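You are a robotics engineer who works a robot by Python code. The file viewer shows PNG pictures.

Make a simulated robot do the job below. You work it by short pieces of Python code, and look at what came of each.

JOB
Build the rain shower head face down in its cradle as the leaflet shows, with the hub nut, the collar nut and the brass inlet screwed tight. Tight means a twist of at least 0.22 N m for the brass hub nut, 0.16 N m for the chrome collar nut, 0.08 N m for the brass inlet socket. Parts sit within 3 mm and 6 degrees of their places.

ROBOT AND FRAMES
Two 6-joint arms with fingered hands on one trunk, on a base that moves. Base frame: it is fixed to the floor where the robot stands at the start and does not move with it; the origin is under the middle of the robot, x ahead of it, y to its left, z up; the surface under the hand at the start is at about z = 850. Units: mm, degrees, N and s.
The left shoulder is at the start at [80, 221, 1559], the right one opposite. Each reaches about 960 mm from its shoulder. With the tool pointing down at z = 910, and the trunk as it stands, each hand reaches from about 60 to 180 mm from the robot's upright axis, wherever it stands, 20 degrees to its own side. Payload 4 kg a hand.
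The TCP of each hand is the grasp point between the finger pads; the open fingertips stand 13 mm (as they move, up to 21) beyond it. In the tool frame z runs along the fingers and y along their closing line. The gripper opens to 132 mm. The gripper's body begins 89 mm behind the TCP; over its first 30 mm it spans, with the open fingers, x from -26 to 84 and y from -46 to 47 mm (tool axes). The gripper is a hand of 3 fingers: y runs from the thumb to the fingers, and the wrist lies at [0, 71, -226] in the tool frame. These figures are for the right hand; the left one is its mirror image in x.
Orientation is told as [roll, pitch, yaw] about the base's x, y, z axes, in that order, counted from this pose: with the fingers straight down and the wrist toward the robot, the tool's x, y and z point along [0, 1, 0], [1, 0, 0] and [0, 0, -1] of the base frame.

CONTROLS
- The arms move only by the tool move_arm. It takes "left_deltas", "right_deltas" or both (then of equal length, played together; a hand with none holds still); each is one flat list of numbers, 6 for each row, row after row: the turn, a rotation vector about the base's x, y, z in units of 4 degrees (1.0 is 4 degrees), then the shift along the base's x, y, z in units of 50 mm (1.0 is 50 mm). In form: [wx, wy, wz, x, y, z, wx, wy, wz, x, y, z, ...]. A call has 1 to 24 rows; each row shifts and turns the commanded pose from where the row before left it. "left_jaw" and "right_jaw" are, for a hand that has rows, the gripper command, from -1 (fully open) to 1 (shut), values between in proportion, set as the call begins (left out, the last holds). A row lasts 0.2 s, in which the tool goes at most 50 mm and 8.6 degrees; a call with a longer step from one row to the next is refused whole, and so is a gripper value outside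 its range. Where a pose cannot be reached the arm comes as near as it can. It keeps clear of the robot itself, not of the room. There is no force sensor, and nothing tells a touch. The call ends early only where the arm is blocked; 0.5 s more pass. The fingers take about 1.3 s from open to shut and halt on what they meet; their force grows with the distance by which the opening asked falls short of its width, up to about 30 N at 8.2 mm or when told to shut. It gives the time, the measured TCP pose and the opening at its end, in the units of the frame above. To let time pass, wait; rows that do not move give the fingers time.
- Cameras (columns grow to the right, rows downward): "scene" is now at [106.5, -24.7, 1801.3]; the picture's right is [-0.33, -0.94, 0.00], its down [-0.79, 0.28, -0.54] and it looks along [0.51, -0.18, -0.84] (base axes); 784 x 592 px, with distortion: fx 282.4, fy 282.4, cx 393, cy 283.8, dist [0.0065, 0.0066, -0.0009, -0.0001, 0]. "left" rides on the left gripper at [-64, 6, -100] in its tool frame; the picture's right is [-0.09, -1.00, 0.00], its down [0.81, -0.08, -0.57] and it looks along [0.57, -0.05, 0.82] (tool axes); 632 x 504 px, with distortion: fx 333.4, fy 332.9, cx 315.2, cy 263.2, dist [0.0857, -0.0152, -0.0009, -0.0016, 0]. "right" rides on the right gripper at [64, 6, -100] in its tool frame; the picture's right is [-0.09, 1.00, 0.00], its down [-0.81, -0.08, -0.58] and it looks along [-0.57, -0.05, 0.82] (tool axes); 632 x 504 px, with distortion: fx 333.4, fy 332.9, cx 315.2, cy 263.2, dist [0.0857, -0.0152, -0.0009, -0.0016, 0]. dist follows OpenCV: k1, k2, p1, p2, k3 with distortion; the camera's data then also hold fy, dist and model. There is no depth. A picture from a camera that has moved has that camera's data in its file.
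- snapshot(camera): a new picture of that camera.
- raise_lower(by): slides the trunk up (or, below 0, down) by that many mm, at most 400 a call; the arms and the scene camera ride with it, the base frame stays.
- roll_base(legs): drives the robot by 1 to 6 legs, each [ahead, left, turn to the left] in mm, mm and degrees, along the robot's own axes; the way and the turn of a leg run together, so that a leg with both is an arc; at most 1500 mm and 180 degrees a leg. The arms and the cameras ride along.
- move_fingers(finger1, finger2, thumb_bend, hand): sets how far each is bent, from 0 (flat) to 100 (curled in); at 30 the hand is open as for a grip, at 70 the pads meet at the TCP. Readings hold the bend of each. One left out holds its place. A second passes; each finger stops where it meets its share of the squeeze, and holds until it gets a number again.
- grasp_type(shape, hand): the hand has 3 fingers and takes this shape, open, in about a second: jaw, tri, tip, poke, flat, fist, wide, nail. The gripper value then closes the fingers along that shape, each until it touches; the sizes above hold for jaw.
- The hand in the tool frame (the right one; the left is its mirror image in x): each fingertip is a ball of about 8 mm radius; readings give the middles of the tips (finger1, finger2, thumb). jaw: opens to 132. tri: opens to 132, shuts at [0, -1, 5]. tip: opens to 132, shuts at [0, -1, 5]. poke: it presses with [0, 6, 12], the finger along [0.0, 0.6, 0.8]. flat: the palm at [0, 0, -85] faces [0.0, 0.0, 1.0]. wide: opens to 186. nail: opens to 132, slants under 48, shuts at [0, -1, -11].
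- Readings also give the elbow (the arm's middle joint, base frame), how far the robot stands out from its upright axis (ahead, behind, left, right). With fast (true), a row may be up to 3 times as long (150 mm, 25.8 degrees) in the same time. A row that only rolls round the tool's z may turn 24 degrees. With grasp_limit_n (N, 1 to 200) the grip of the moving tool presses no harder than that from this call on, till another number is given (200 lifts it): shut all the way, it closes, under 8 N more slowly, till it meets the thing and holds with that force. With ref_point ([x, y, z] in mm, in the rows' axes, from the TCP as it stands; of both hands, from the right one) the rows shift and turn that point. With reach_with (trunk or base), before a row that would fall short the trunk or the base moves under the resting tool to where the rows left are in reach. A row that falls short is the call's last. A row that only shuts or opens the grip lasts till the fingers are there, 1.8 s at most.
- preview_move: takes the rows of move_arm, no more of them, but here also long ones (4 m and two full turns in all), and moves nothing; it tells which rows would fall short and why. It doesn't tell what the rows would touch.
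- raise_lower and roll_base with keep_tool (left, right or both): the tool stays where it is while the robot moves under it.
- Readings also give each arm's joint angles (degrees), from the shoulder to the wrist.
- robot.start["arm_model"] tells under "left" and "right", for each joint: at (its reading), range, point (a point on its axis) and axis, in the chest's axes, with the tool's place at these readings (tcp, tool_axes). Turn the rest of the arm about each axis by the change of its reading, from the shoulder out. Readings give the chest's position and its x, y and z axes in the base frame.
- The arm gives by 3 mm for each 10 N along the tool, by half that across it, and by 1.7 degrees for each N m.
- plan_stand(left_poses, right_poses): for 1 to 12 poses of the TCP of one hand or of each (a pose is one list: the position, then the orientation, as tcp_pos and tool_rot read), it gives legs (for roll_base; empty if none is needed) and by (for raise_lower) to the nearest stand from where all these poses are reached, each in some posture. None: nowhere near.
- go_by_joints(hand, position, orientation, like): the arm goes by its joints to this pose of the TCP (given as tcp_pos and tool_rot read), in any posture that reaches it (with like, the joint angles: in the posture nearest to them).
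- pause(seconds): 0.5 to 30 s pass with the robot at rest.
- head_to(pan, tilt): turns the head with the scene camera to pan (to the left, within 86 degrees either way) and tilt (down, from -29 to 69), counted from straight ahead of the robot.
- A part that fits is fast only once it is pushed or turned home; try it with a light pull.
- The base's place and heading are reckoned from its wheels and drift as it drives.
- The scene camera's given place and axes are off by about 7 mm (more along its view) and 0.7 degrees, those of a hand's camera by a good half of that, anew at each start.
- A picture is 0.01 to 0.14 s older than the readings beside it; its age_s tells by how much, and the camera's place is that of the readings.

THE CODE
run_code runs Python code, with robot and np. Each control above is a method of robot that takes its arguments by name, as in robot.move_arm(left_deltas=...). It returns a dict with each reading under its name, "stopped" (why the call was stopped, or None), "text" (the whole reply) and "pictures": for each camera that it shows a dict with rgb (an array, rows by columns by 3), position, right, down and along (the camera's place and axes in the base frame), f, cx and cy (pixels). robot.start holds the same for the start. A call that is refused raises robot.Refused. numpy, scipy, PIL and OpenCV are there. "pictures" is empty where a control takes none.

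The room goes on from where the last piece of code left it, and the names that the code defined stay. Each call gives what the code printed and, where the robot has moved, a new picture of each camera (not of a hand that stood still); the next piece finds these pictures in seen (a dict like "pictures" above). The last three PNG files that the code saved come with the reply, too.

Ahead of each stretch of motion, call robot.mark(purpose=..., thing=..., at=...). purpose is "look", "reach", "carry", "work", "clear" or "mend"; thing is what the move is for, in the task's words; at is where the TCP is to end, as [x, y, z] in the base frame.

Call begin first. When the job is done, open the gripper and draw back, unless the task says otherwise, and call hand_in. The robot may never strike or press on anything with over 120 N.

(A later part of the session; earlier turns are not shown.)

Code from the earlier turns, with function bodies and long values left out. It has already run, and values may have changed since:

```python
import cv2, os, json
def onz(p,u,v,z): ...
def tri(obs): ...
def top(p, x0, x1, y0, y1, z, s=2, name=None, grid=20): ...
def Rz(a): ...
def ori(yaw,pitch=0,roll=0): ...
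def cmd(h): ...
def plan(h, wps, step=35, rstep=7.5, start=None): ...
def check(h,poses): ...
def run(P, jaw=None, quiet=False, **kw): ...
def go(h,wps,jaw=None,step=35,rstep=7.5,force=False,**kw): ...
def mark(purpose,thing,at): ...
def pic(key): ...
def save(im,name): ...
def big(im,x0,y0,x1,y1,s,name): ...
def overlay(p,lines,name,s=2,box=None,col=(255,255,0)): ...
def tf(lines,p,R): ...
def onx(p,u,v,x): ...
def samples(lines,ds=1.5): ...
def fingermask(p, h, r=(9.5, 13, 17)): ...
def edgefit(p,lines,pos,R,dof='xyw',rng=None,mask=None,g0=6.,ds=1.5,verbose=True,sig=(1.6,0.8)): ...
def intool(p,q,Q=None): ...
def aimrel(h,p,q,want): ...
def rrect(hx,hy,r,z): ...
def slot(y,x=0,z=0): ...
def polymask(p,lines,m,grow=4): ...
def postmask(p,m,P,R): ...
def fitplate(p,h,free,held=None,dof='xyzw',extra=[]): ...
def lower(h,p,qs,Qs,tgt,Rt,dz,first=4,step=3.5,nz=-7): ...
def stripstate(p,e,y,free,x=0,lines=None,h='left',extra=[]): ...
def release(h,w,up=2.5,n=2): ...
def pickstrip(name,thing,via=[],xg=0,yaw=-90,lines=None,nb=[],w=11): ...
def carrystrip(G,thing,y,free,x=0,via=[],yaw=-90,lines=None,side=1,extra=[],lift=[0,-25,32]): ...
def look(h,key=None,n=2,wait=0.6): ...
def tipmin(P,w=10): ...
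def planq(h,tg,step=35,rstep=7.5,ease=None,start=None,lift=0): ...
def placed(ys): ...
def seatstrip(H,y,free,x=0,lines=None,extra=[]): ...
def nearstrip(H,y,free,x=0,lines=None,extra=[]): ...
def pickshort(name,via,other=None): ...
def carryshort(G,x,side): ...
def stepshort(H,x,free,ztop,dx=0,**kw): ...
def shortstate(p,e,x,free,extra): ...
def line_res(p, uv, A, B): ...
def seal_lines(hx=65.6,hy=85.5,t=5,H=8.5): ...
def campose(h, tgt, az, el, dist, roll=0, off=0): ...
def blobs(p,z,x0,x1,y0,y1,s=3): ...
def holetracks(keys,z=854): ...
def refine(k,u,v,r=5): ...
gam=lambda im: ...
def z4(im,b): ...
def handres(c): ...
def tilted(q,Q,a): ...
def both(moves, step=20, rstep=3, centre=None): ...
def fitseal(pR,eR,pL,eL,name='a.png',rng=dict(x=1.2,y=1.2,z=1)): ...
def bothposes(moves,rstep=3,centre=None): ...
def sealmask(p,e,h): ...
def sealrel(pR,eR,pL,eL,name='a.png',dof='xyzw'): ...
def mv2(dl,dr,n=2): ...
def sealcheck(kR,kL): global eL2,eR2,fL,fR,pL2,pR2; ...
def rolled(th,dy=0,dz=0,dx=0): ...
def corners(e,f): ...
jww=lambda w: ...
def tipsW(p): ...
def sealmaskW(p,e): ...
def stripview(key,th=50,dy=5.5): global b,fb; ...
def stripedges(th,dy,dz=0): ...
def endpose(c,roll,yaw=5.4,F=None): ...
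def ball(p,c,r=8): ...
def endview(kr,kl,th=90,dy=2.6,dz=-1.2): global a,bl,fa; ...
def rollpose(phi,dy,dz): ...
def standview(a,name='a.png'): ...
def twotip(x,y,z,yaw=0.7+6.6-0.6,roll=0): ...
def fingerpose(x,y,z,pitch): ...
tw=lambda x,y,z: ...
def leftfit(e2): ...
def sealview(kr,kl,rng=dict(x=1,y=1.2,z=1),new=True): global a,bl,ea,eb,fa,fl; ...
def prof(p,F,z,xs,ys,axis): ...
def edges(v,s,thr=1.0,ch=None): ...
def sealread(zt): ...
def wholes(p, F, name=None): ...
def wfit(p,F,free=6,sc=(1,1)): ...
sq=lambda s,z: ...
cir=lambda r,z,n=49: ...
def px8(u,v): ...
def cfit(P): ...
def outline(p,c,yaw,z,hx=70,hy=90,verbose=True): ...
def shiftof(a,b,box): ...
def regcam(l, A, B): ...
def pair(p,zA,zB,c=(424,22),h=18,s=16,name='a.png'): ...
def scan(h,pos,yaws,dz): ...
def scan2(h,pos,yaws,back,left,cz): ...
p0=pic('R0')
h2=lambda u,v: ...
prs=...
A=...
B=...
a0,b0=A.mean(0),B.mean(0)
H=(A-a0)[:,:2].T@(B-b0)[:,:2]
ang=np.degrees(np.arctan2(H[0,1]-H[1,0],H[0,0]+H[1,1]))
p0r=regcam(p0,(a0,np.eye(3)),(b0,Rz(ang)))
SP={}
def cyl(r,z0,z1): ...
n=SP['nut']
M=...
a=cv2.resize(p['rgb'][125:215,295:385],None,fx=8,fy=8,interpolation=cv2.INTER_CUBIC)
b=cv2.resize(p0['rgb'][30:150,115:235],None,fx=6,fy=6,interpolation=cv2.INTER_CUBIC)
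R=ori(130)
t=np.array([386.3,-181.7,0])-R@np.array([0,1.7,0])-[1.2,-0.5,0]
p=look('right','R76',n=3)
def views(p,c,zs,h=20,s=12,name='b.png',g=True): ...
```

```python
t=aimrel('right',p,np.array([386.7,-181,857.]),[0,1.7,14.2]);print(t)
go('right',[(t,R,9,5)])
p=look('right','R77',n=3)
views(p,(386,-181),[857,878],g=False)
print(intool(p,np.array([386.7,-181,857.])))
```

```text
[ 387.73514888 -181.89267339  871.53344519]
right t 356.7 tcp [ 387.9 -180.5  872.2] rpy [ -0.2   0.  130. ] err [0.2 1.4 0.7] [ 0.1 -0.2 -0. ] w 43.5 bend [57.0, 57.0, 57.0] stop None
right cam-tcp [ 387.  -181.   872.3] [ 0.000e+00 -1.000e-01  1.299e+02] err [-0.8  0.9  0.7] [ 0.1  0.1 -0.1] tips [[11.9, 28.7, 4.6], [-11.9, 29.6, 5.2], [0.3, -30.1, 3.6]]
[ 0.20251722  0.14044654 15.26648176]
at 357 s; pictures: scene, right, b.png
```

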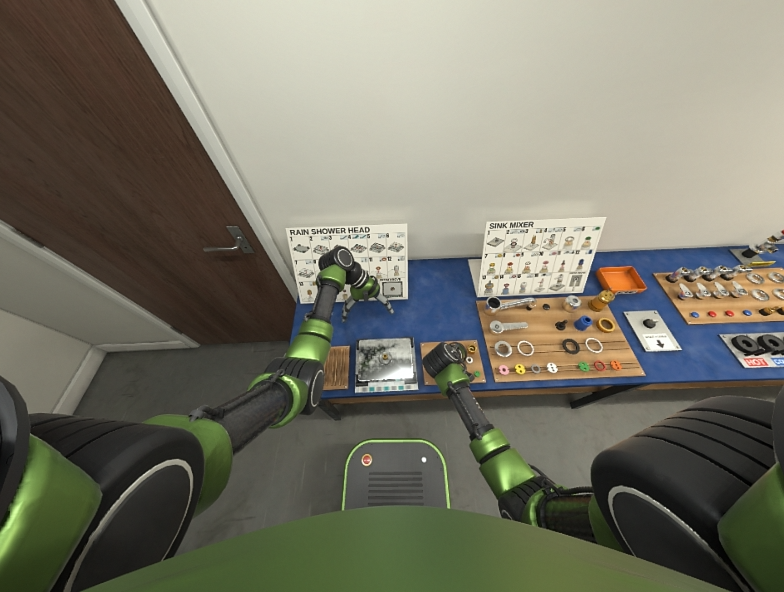

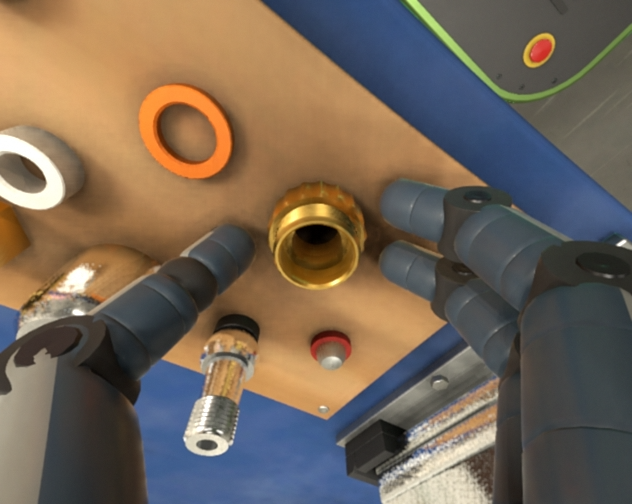

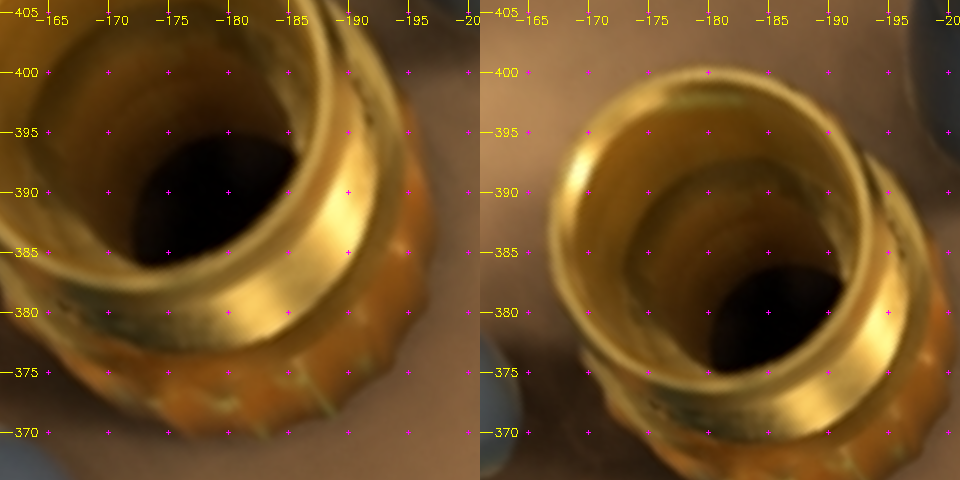

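```python
pc,Rc=cmd('right')
go('right',[(pc+[0.3,-0.3,-1.7],Rc,9,5)])
pc,Rc=cmd('right')
go('right',[(pc,Rc,9,5)],jaw=1,grasp_limit_n=10)
p=look('right','R78',n=3)
mark('carry','brass hub nut',[424,22,930])
go('right',[(pc+[0,0,24],Rc,8,5)])
p=look('right','R79',n=3)
print(shiftof(pic('R78'),p,(280,190,355,280)))
big(p['rgb'],210,150,450,320,5,'a.png')
```

```text
right t 358.1 tcp [ 387.6 -179.5  871.8] rpy [-1.0e-01 -2.0e-01  1.3e+02] err [-0.4  2.7  2. ] [ 0.2  0.1 -0. ] w 44.5 bend [57.0, 57.0, 56.0] stop None
right t 358.9 tcp [ 388.1 -179.7  872.4] rpy [-1.000e-01 -2.000e-01  1.299e+02] err [0.1 2.5 2.6] [ 0.2  0.1 -0.1] w 29.9 bend [60.0, 62.0, 61.0] stop None
right cam-tcp [ 388.3 -180.9  871.7] [-1.000e-01  2.000e-01  1.299e+02] err [0.3 1.3 1.9] [-0.1 -0.2 -0.1] tips [[12.0, 21.6, 4.6], [-12.0, 18.2, 5.0], [-0.1, -21.9, 3.9]]
right t 360.7 tcp [ 388.3 -179.8  894.3] rpy [  0.   0. 130.] err [0.3 2.4 0.5] [ 0.  0. -0.] w 27.0 bend [62.0, 63.0, 61.0] stop None
right cam-tcp [ 388.2 -180.8  893.8] [1.000e-01 0.000e+00 1.299e+02] err [0.2 1.4 0. ] [-0.1  0.  -0.1] tips [[12.0, 21.6, 4.6], [-12.0, 18.2, 5.0], [0.4, -22.0, 3.0]]
(array([1.36, 0.88], dtype=float32), 0.697)
at 361 s; pictures: scene, right, a.png
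```

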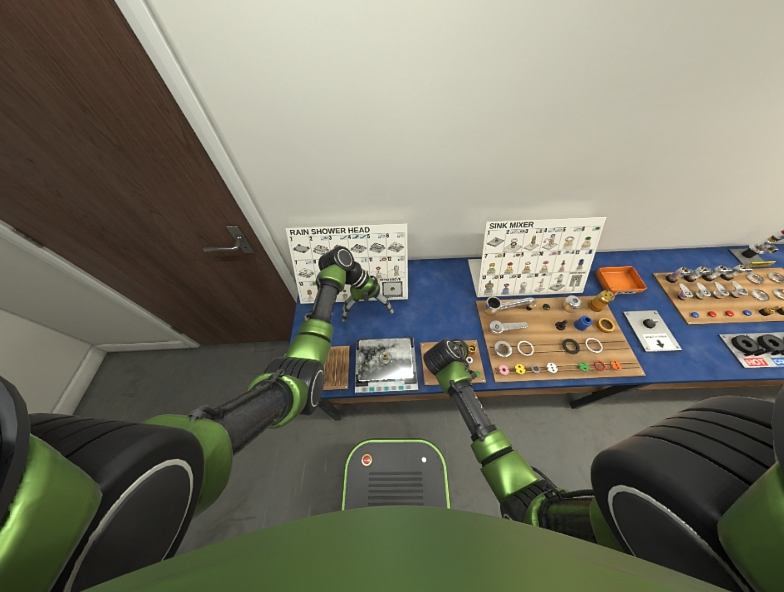

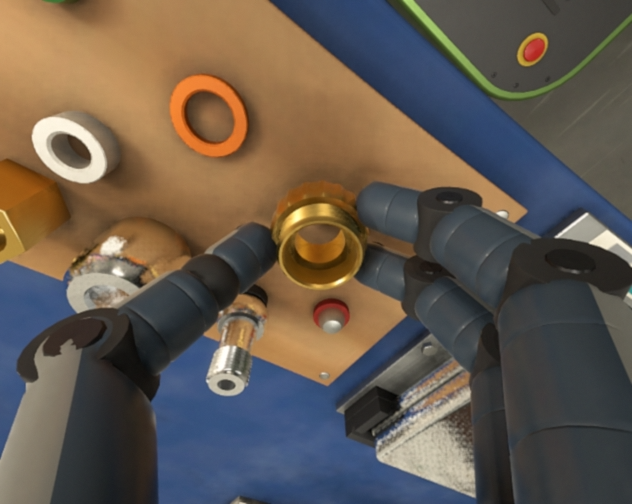

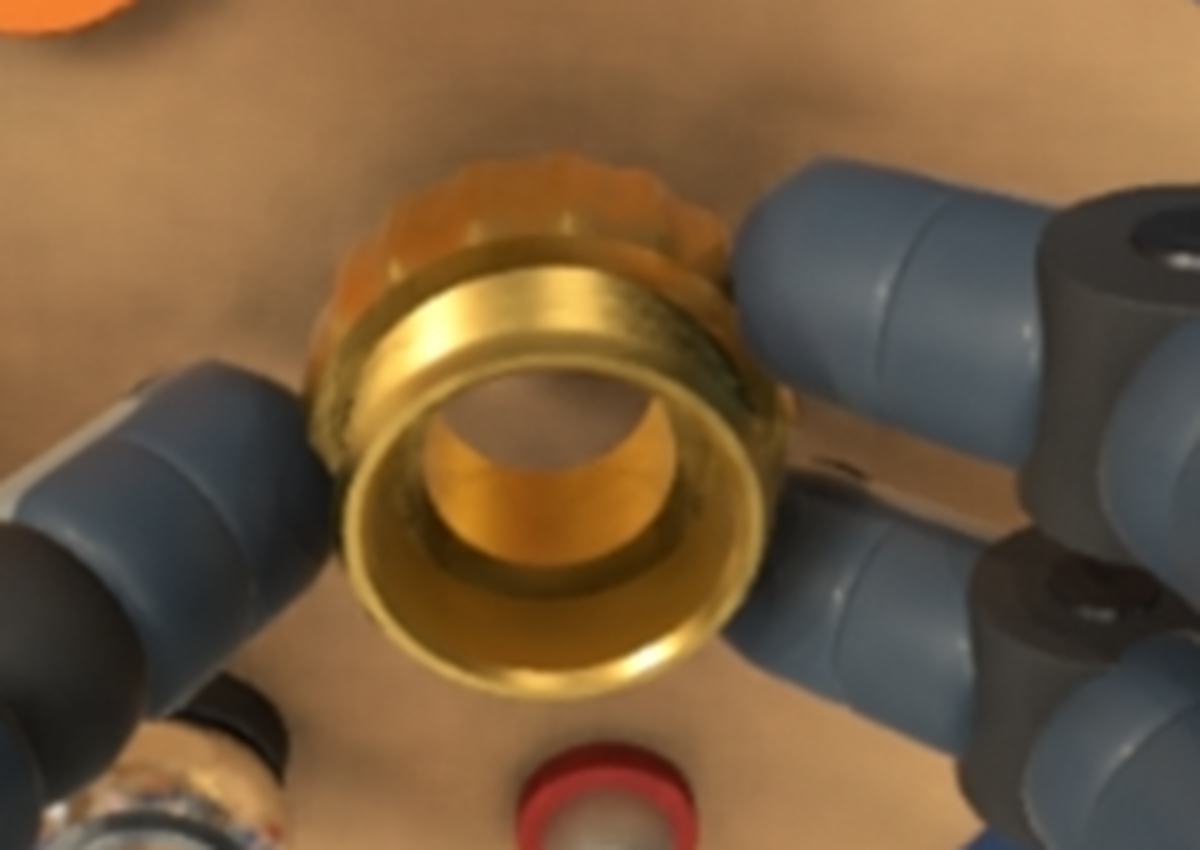

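```python
p=pic('R79')
ct=onz(p,210+(554+.5)/5-.5,150+(527+.5)/5-.5,p['tool'][0][2]+6.3);off=intool(p,ct);print(off)
Rf=ori(198)
tg=np.array([424.2,22.4,0])-Rf@np.array([off[0],off[1],0])-[1,0,0];tg[2]=931
P=plan('right',[(np.array([390,-172,922.]),ori(134),18,7)])
P+=planq('right',(tg+[0,-6,10],ori(194)),step=32,rstep=8,start=P[-1],lift=10)
P+=plan('right',[(tg,Rf)],step=6,rstep=3,start=P[-1])
check('right',P);print([np.round(a).astype(int).tolist() for a,b in P])
run({'right':P})
p=look('right','R80',n=3);l=look('left','L77',n=3,wait=0)
big(p['rgb'],210,150,450,320,5,'a.png')
big(l['rgb'],280,250,440,400,7,'b.png')
```

```text
[ 0.66679071  2.08424723 -6.30011022]
right rows 12 min margin 18 max joint step 6 end q [-40, -3, 92, -16, -52, -154] 
[[389, -177, 908], [390, -172, 922], [396, -150, 926], [402, -127, 930], [407, -104, 933], [412, -81, 936], [416, -57, 938], [420, -33, 939], [423, -8, 940], [425, 18, 941], [425, 21, 936], [425, 24, 931]]
right t 364.2 tcp [426.6  24.6 931.5] rpy [ 1.00e-01 -4.00e-01 -1.62e+02] err [1.6 0.9 0.5] [-0.2  0.3  0. ] w 27.0 bend [62.0, 63.0, 61.0] stop None
right cam-tcp [426.4  27.1 931. ] [ 1.000e-01 -3.000e-01 -1.621e+02] err [1.4 3.5 0. ] [-0.2  0.2 -0.1] tips [[12.0, 21.6, 4.6], [-12.0, 18.2, 5.0], [0.4, -22.0, 3.0]]
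left cam-tcp [544.4  77.2 977.8] [14.7 -1.8 96.7] err [-3.6 -0.8  5.8] [-0.  -0.2 -0. ] tips [[-12.5, 78.0, 2.9], [12.0, 78.1, 3.4], [-0.4, -78.2, 2.1]]
at 365 s; pictures: scene, right, a.png, b.png
```

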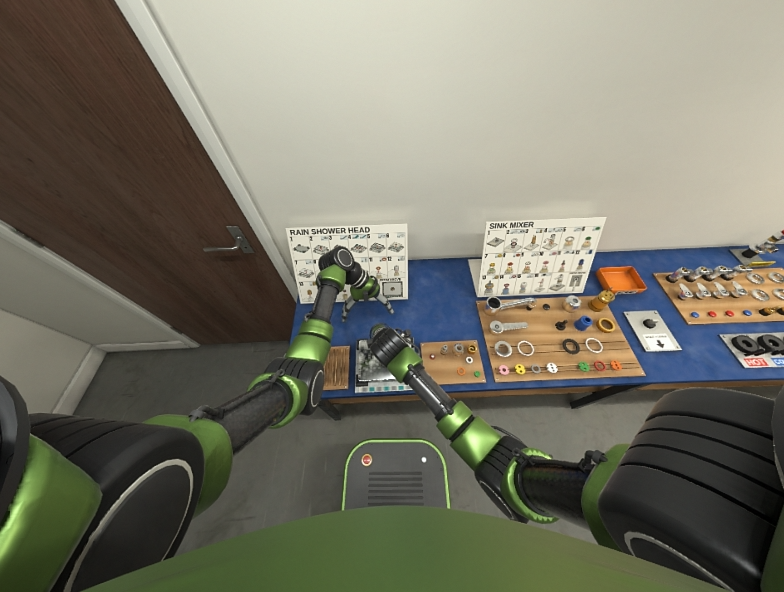

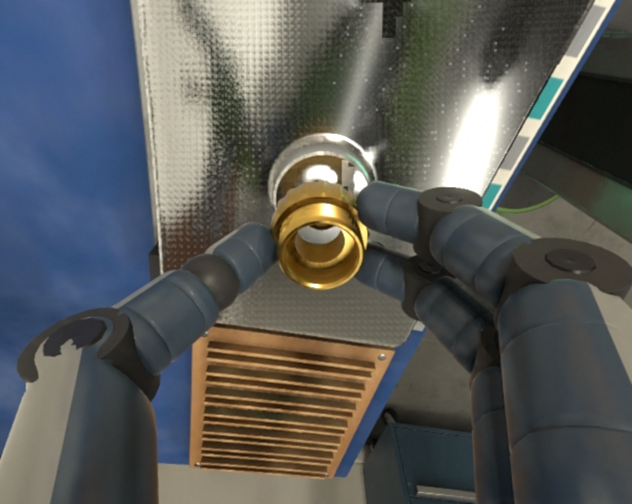

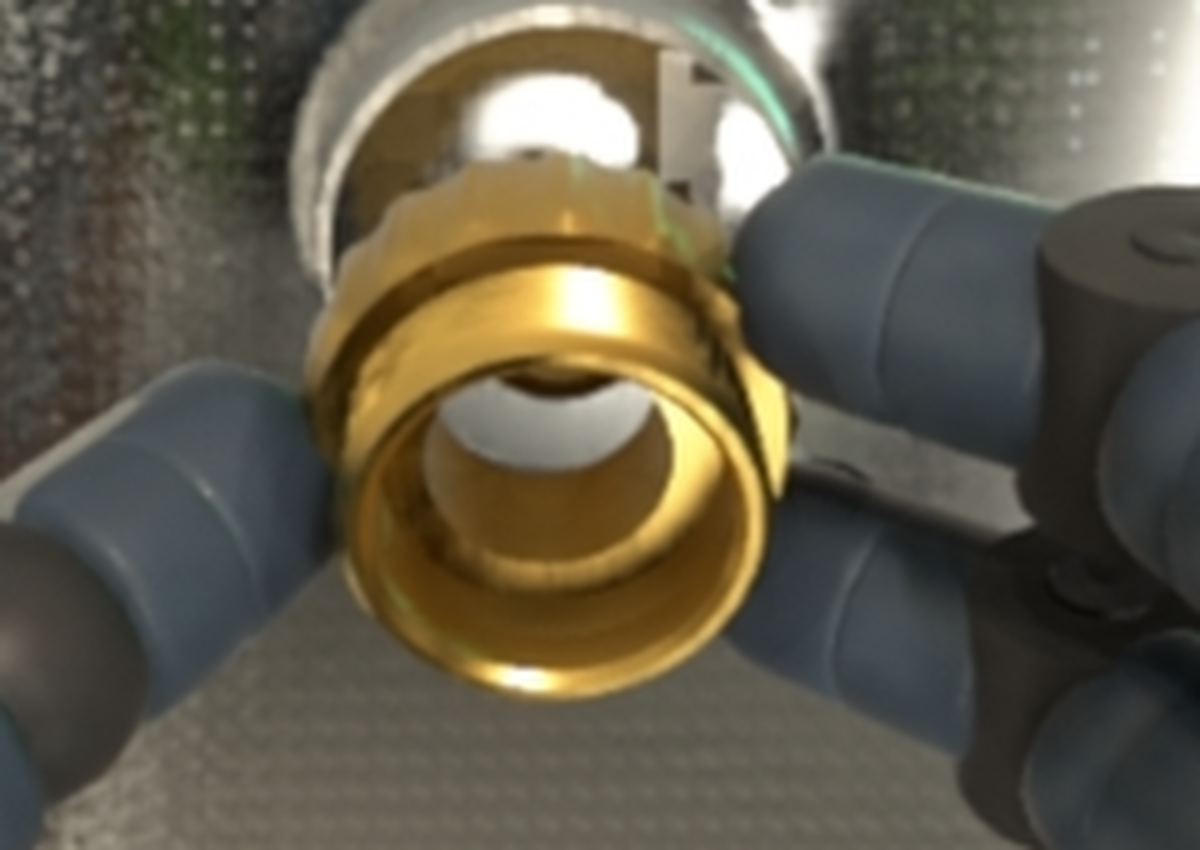

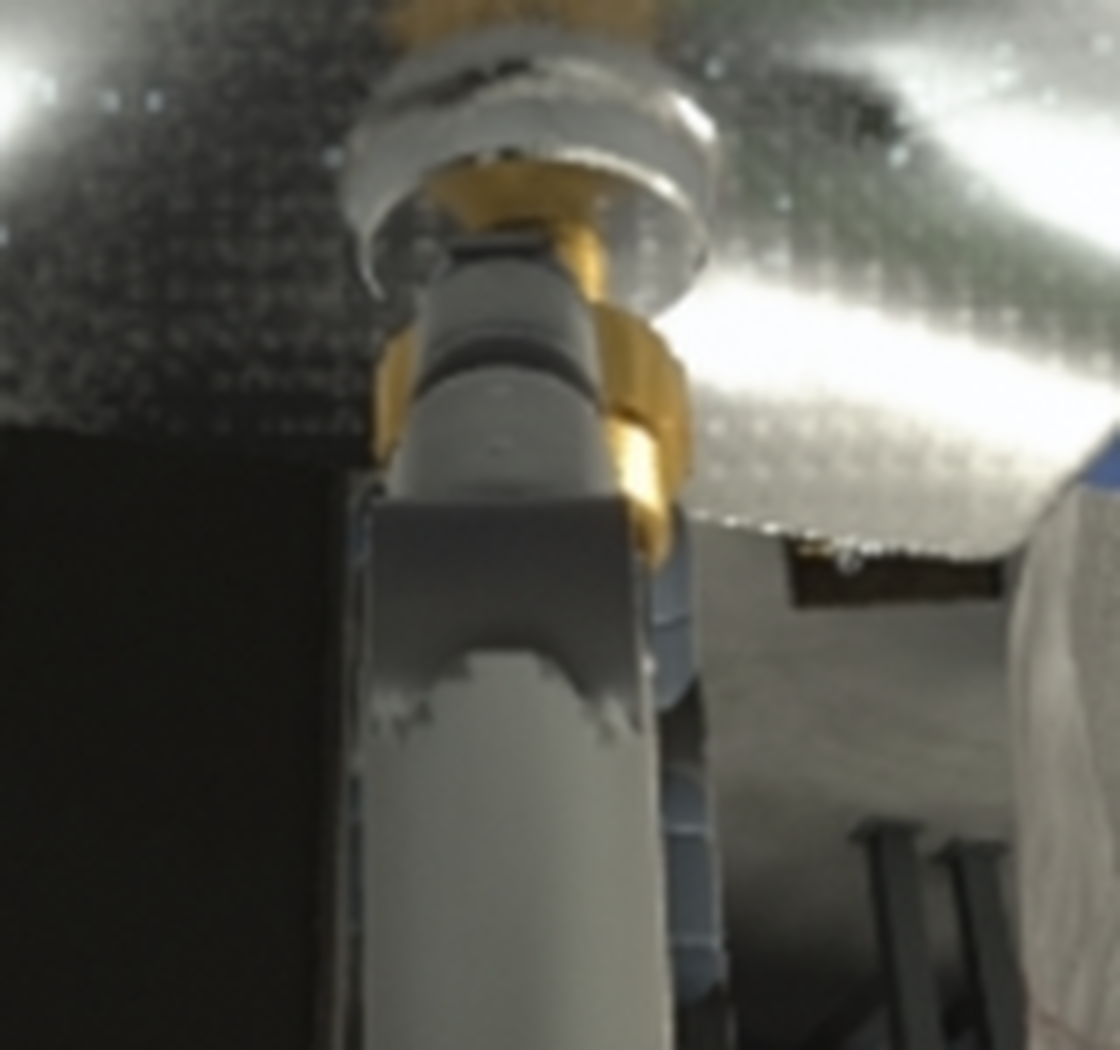

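```python
zb=p['tool'][0][2]-14.7
views(p,(424,24),[901.8,910.5,zb],h=24,s=10,name='a.png',g=False)
NUT=[cir(16.7,0),cir(16.7,12),cir(13.9,12),cir(13.9,19.5),cir(13.35,21),cir(8.2,0),cir(8.2,12)]
BOSS=[cir(19,901.8),cir(7.3,910.5),cir(8,901.8)]
npos=p['tool'][0]+p['tool'][1]@np.array([off[0],off[1],14.7]);print(npos)
overlay(p,tf(NUT,npos,np.eye(3))+tf(BOSS,np.array([424.2,22.4,0]),np.eye(3)),'b.png',s=6,box=(240,120,410,300))
l6=pic('L76');print('post top in left',onz(l6,*h2(712,595),910.5),onz(l6,*h2(712,567),901.8))
pl=onz(l6,*h2(712,595),910.5)
overlay(l,tf(NUT[:5],npos,np.eye(3))+tf(BOSS,np.array([pl[0],pl[1],0]),np.eye(3)),'c.png',s=10,box=(310,250,400,345))
```

```text
[424.52675858  25.80871039 916.35948077]
post top in left [424.07223601  22.93623542 910.5       ] [430.55761537  24.6519341  901.8       ]
at 365 s; pictures: a.png, b.png, c.png
```

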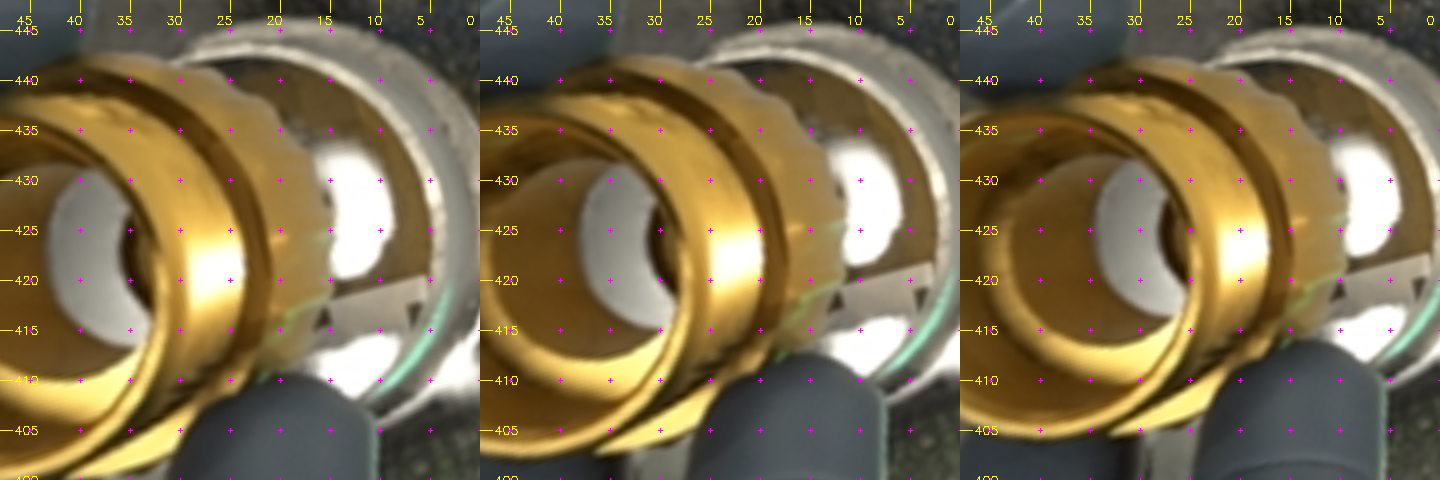

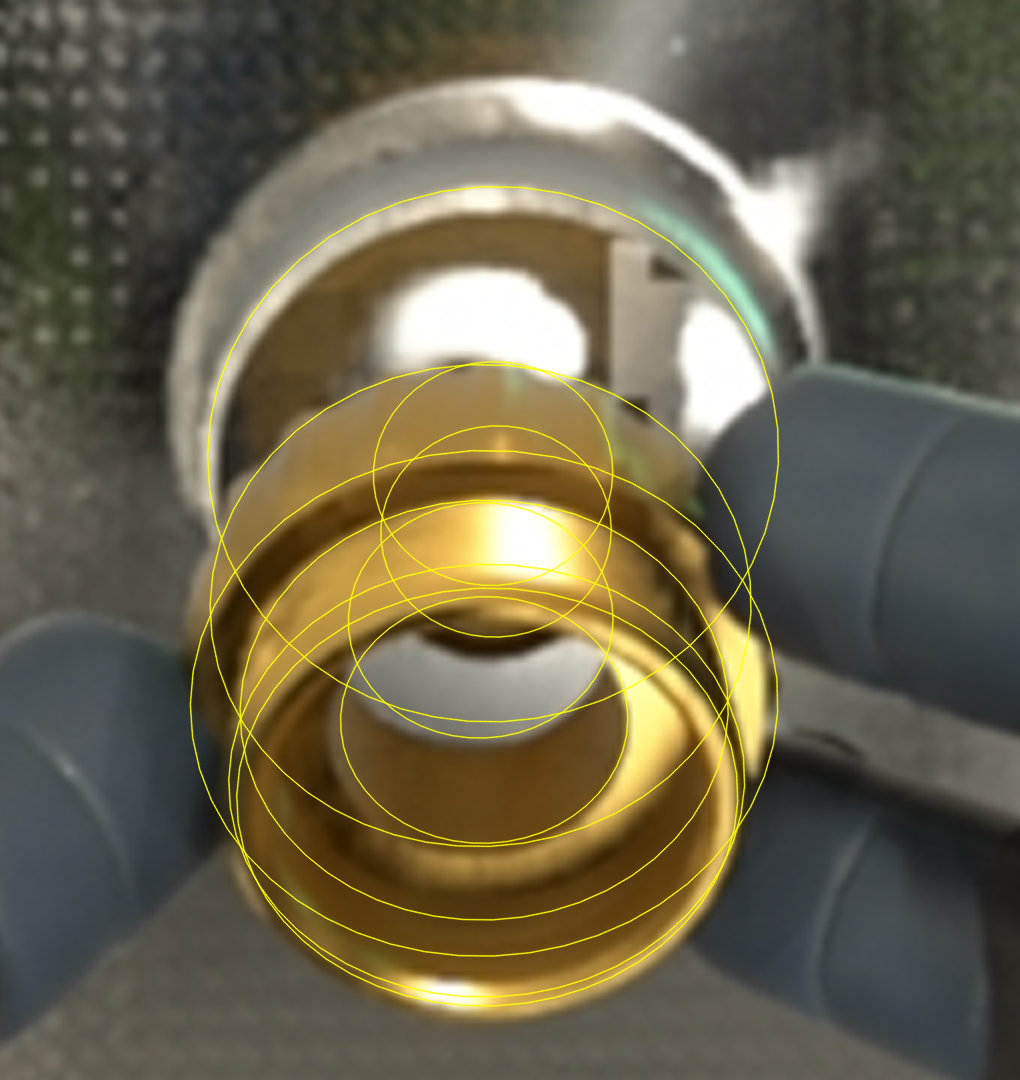

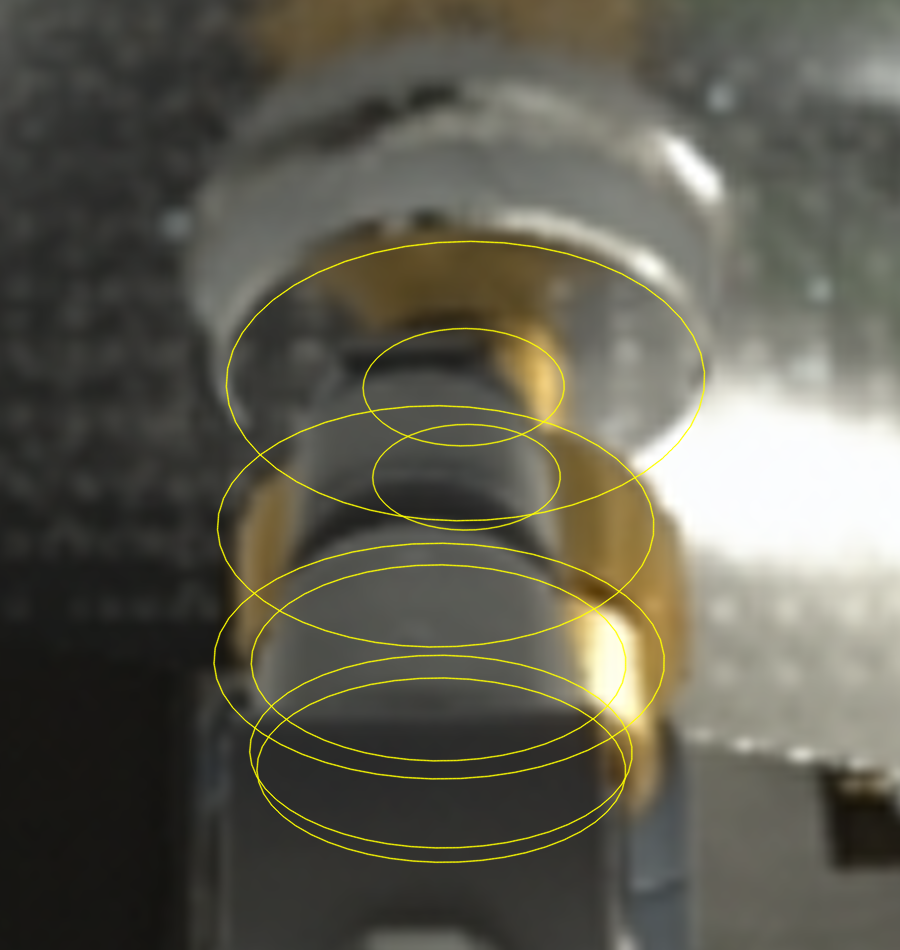

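```python
pc,Rc=cmd('right')
go('right',[(pc+[-0.2,-1.0,-5],Rc,3,5)])
p=look('right','R81',n=3);l=look('left','L78',n=3,wait=0)
big(p['rgb'],240,130,410,300,6,'a.png')
def leftview(l,name,lines=None,box=(310,250,400,345),s=10):
    im=cv2.resize(l['rgb'],None,fx=s,fy=s,interpolation=cv2.INTER_CUBIC)
    ax=[np.array([[PL_[0],PL_[1],890.],[PL_[0],PL_[1],1010]])]
    m=dict(LREF);m['rgb']=l['rgb']
    im=overlay(m,ax+(lines or []),None,s=s,box=box)
    if name: save(im,name)
    return im
LREF=pic('L76');PL_=pl.copy()
leftview(l,'b.png',tf([cir(16.7,0),cir(16.7,12)],np.array([pl[0],pl[1],p['tool'][0][2]-15.2]),np.eye(3)))
```

```text
right t 365.6 tcp [424.7  24.7 927.2] rpy [   0.    -0.4 -162. ] err [-0.1  2.1  1.2] [-0.1  0.4 -0. ] w 27.0 bend [62.0, 64.0, 61.0] stop None
right cam-tcp [425.   24.3 926.1] [   0.    -0.3 -162. ] err [0.2 1.6 0.1] [-0.1  0.3 -0. ] tips [[12.0, 21.6, 4.6], [-12.0, 18.2, 5.0], [0.4, -22.0, 3.0]]
left cam-tcp [544.4  77.2 977.8] [14.7 -1.8 96.7] err [-3.6 -0.8  5.8] [-0.  -0.2 -0. ] tips [[-12.5, 78.0, 2.9], [12.0, 78.1, 3.4], [-0.4, -78.2, 2.1]]
at 366 s; pictures: scene, right, a.png, b.png
```

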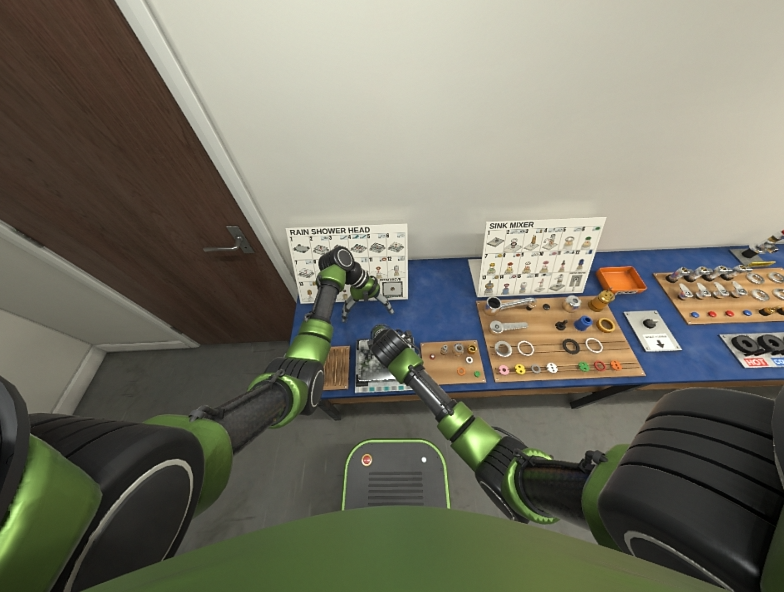

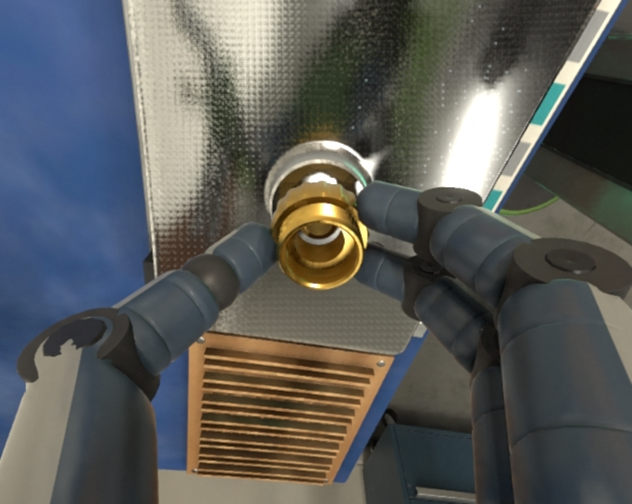

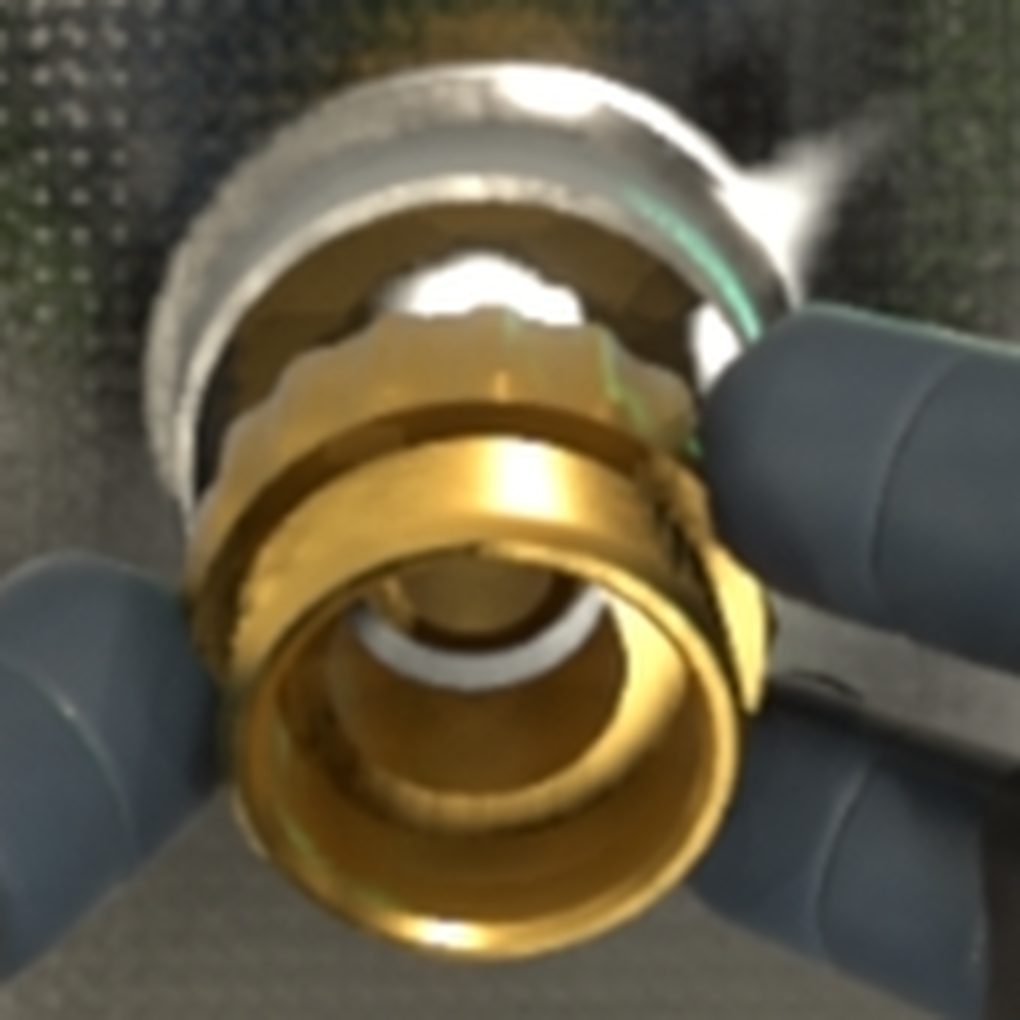

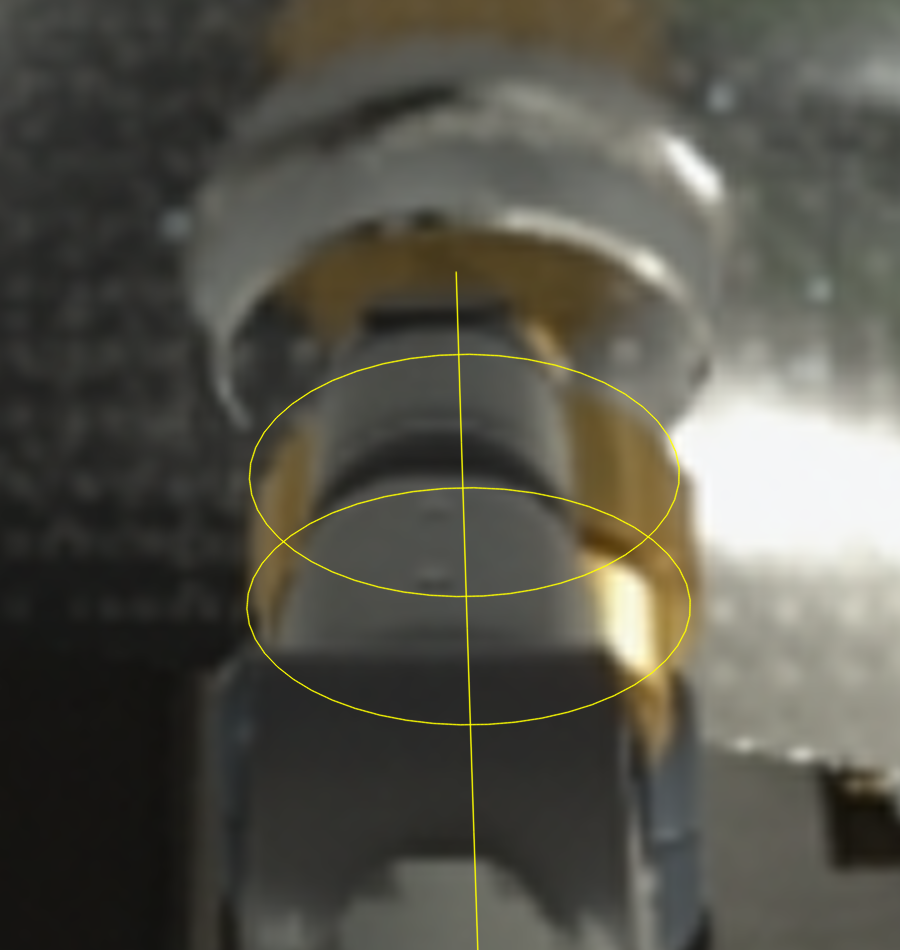

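```python
pc,Rc=cmd('right')
go('right',[(pc+[0,0.4,-6.5],Rc,2.2,5)])
p=look('right','R82',n=3);l=look('left','L79',n=3,wait=0)
big(p['rgb'],240,130,410,300,6,'a.png')
print(shiftof(pic('R81'),p,(280,235,360,295)))
_=leftview(l,'b.png',tf([cir(16.7,0),cir(16.7,12)],np.array([pl[0],pl[1],p['tool'][0][2]-15.2]),np.eye(3)))
```

```text
right t 367.0 tcp [424.2  24.3 920.5] rpy [ 1.00e-01 -4.00e-01 -1.62e+02] err [-0.6  1.2  1. ] [-0.2  0.3  0. ] w 27.0 bend [62.0, 64.0, 61.0] stop None
right cam-tcp [424.8  22.4 918.3] [   0.2   -0.4 -162.1] err [ 0.  -0.7 -1.2] [-0.3  0.4 -0.1] tips [[12.0, 21.6, 4.6], [-12.0, 18.2, 5.0], [0.4, -22.0, 3.0]]
left cam-tcp [544.4  77.4 977.7] [14.7 -1.8 96.7] err [-3.6 -0.6  5.7] [-0.  -0.2 -0. ] tips [[-12.5, 78.0, 2.9], [12.0, 78.1, 3.4], [-0.4, -78.2, 2.1]]
(array([-0.56,  1.18], dtype=float32), 0.927)
at 368 s; pictures: scene, right, a.png, b.png
```

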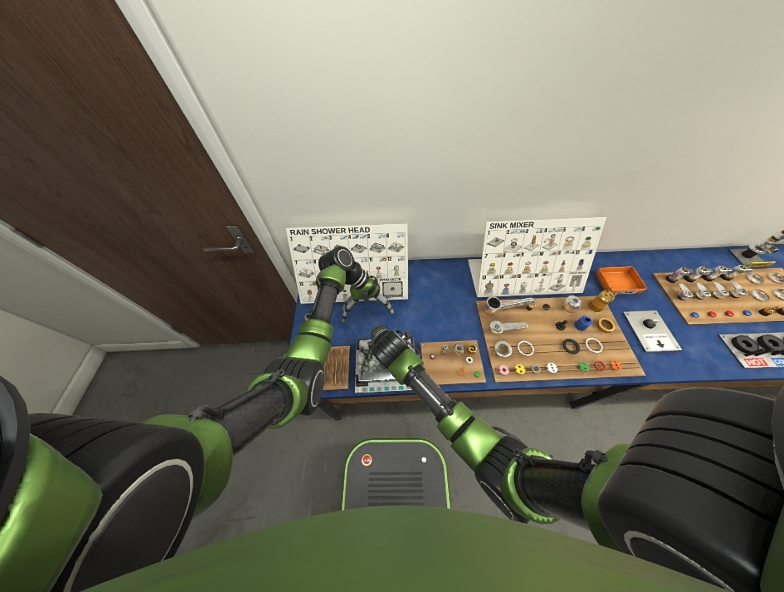

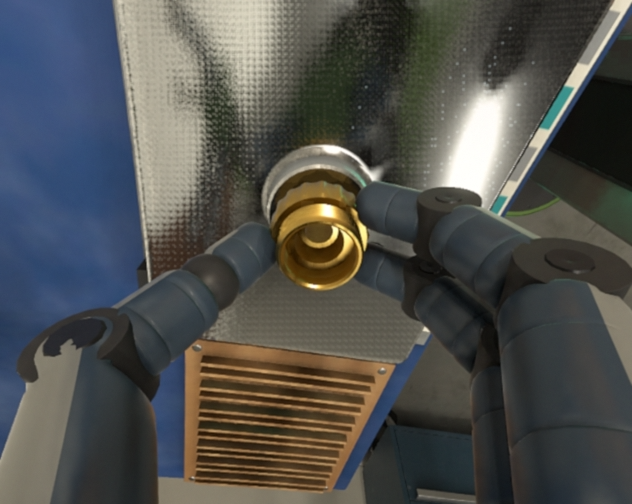

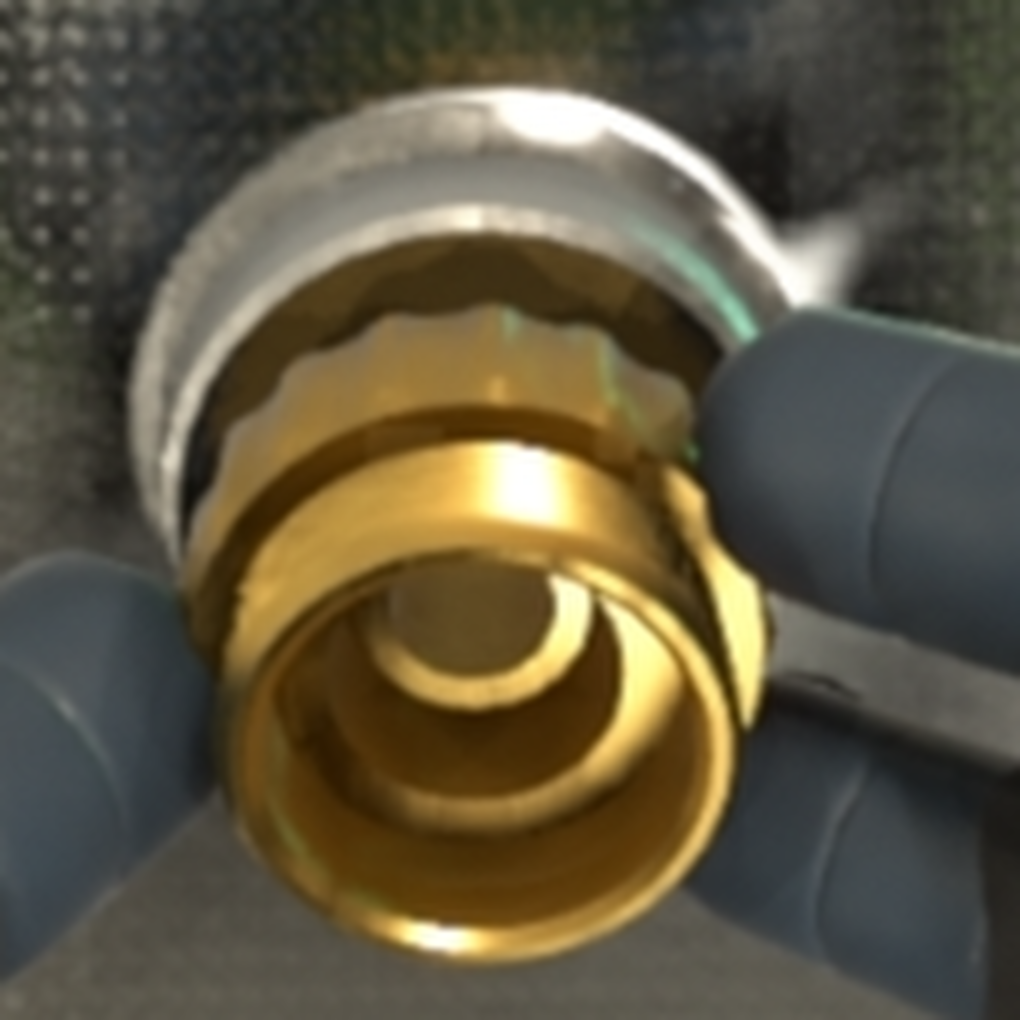

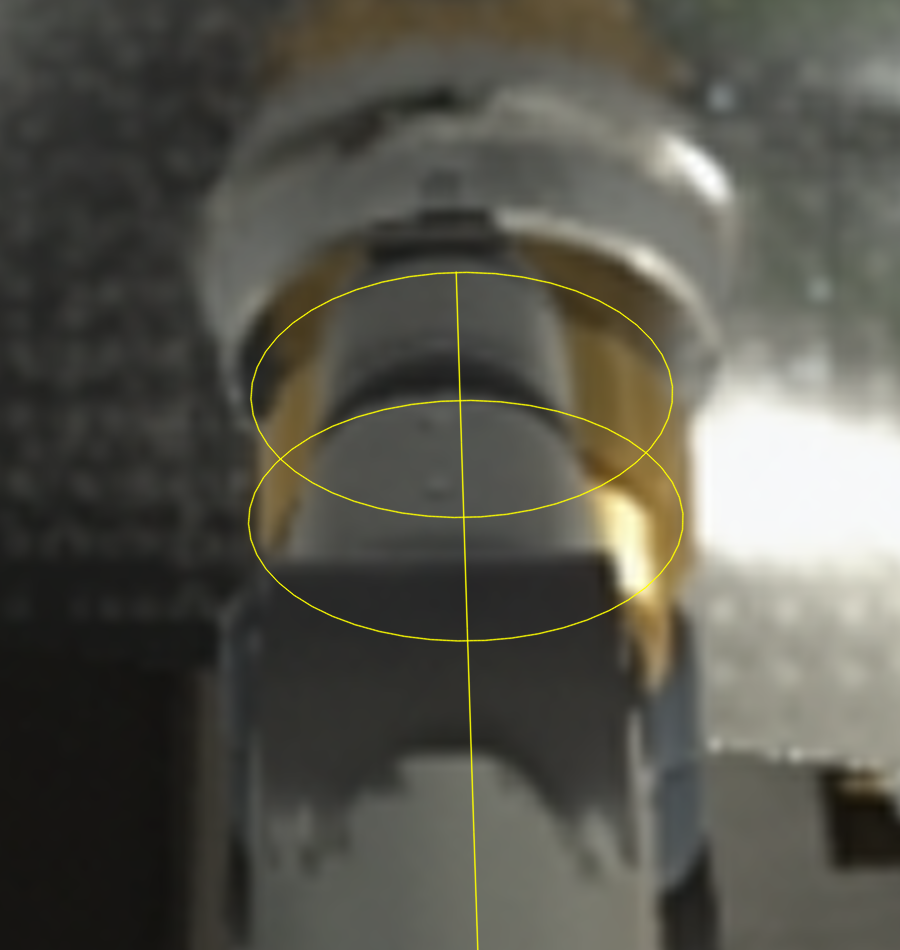

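```python
def yawof(R): return np.degrees(np.arctan2(R[1,1],R[0,1]))%360
def turnposes(h,y1,off,dz=0,rstep=8.3,start=None,dxy=(0,0),dz0=0):
    pc,Rc=start or cmd(h);y0=yawof(Rc);o=np.array([off[0],off[1],0.]);c=pc+Rc@o
    n=int(np.ceil(abs(y1-y0)/rstep));P=[]
    for i in range(1,n+1):
        s=i/n;R=ori(y0+(y1-y0)*s);P.append((c-R@o+[dxy[0]*s,dxy[1]*s,dz0*min(1,i/2)+dz*s],R))
    return P
print(yawof(cmd('right')[1]))
mark('work','brass hub nut',[424,21,918])
P=turnposes('right',95,off,dz=-0.7,dz0=-1.5);check('right',P)
run({'right':P})
p=look('right','R83',n=3);l=look('left','L80',n=3,wait=0)
big(p['rgb'],240,130,410,300,6,'a.png')
print(shiftof(pic('R82'),p,(280,235,360,295)))
_=leftview(l,'b.png')
```

```text
197.99999999999997
right rows 13 min margin 8 max joint step 10 end q [-44, 14, 69, -32, -107, -56] 
right t 370.7 tcp [426.8  21.7 918.6] rpy [-0.2  0.  95. ] err [3.  2.  1.3] [ 0.  -0.2  0. ] w 27.2 bend [62.0, 64.0, 61.0] stop None
right cam-tcp [425.7  20.7 918.6] [-0.  -0.  94.8] err [1.9 0.9 1.3] [ 0.  -0.  -0.2] tips [[12.0, 21.6, 4.6], [-12.0, 18.2, 5.0], [0.1, -22.1, 3.8]]
left cam-tcp [544.5  78.  978.1] [14.8 -1.8 96.6] err [-3.5  0.   6.1] [-0.  -0.1 -0.2] tips [[-12.5, 78.0, 2.9], [12.0, 78.1, 3.4], [-0.4, -78.2, 2.1]]
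(array([22.18,  2.62], dtype=float32), 0.396)
at 371 s; pictures: scene, right, a.png, b.png
```

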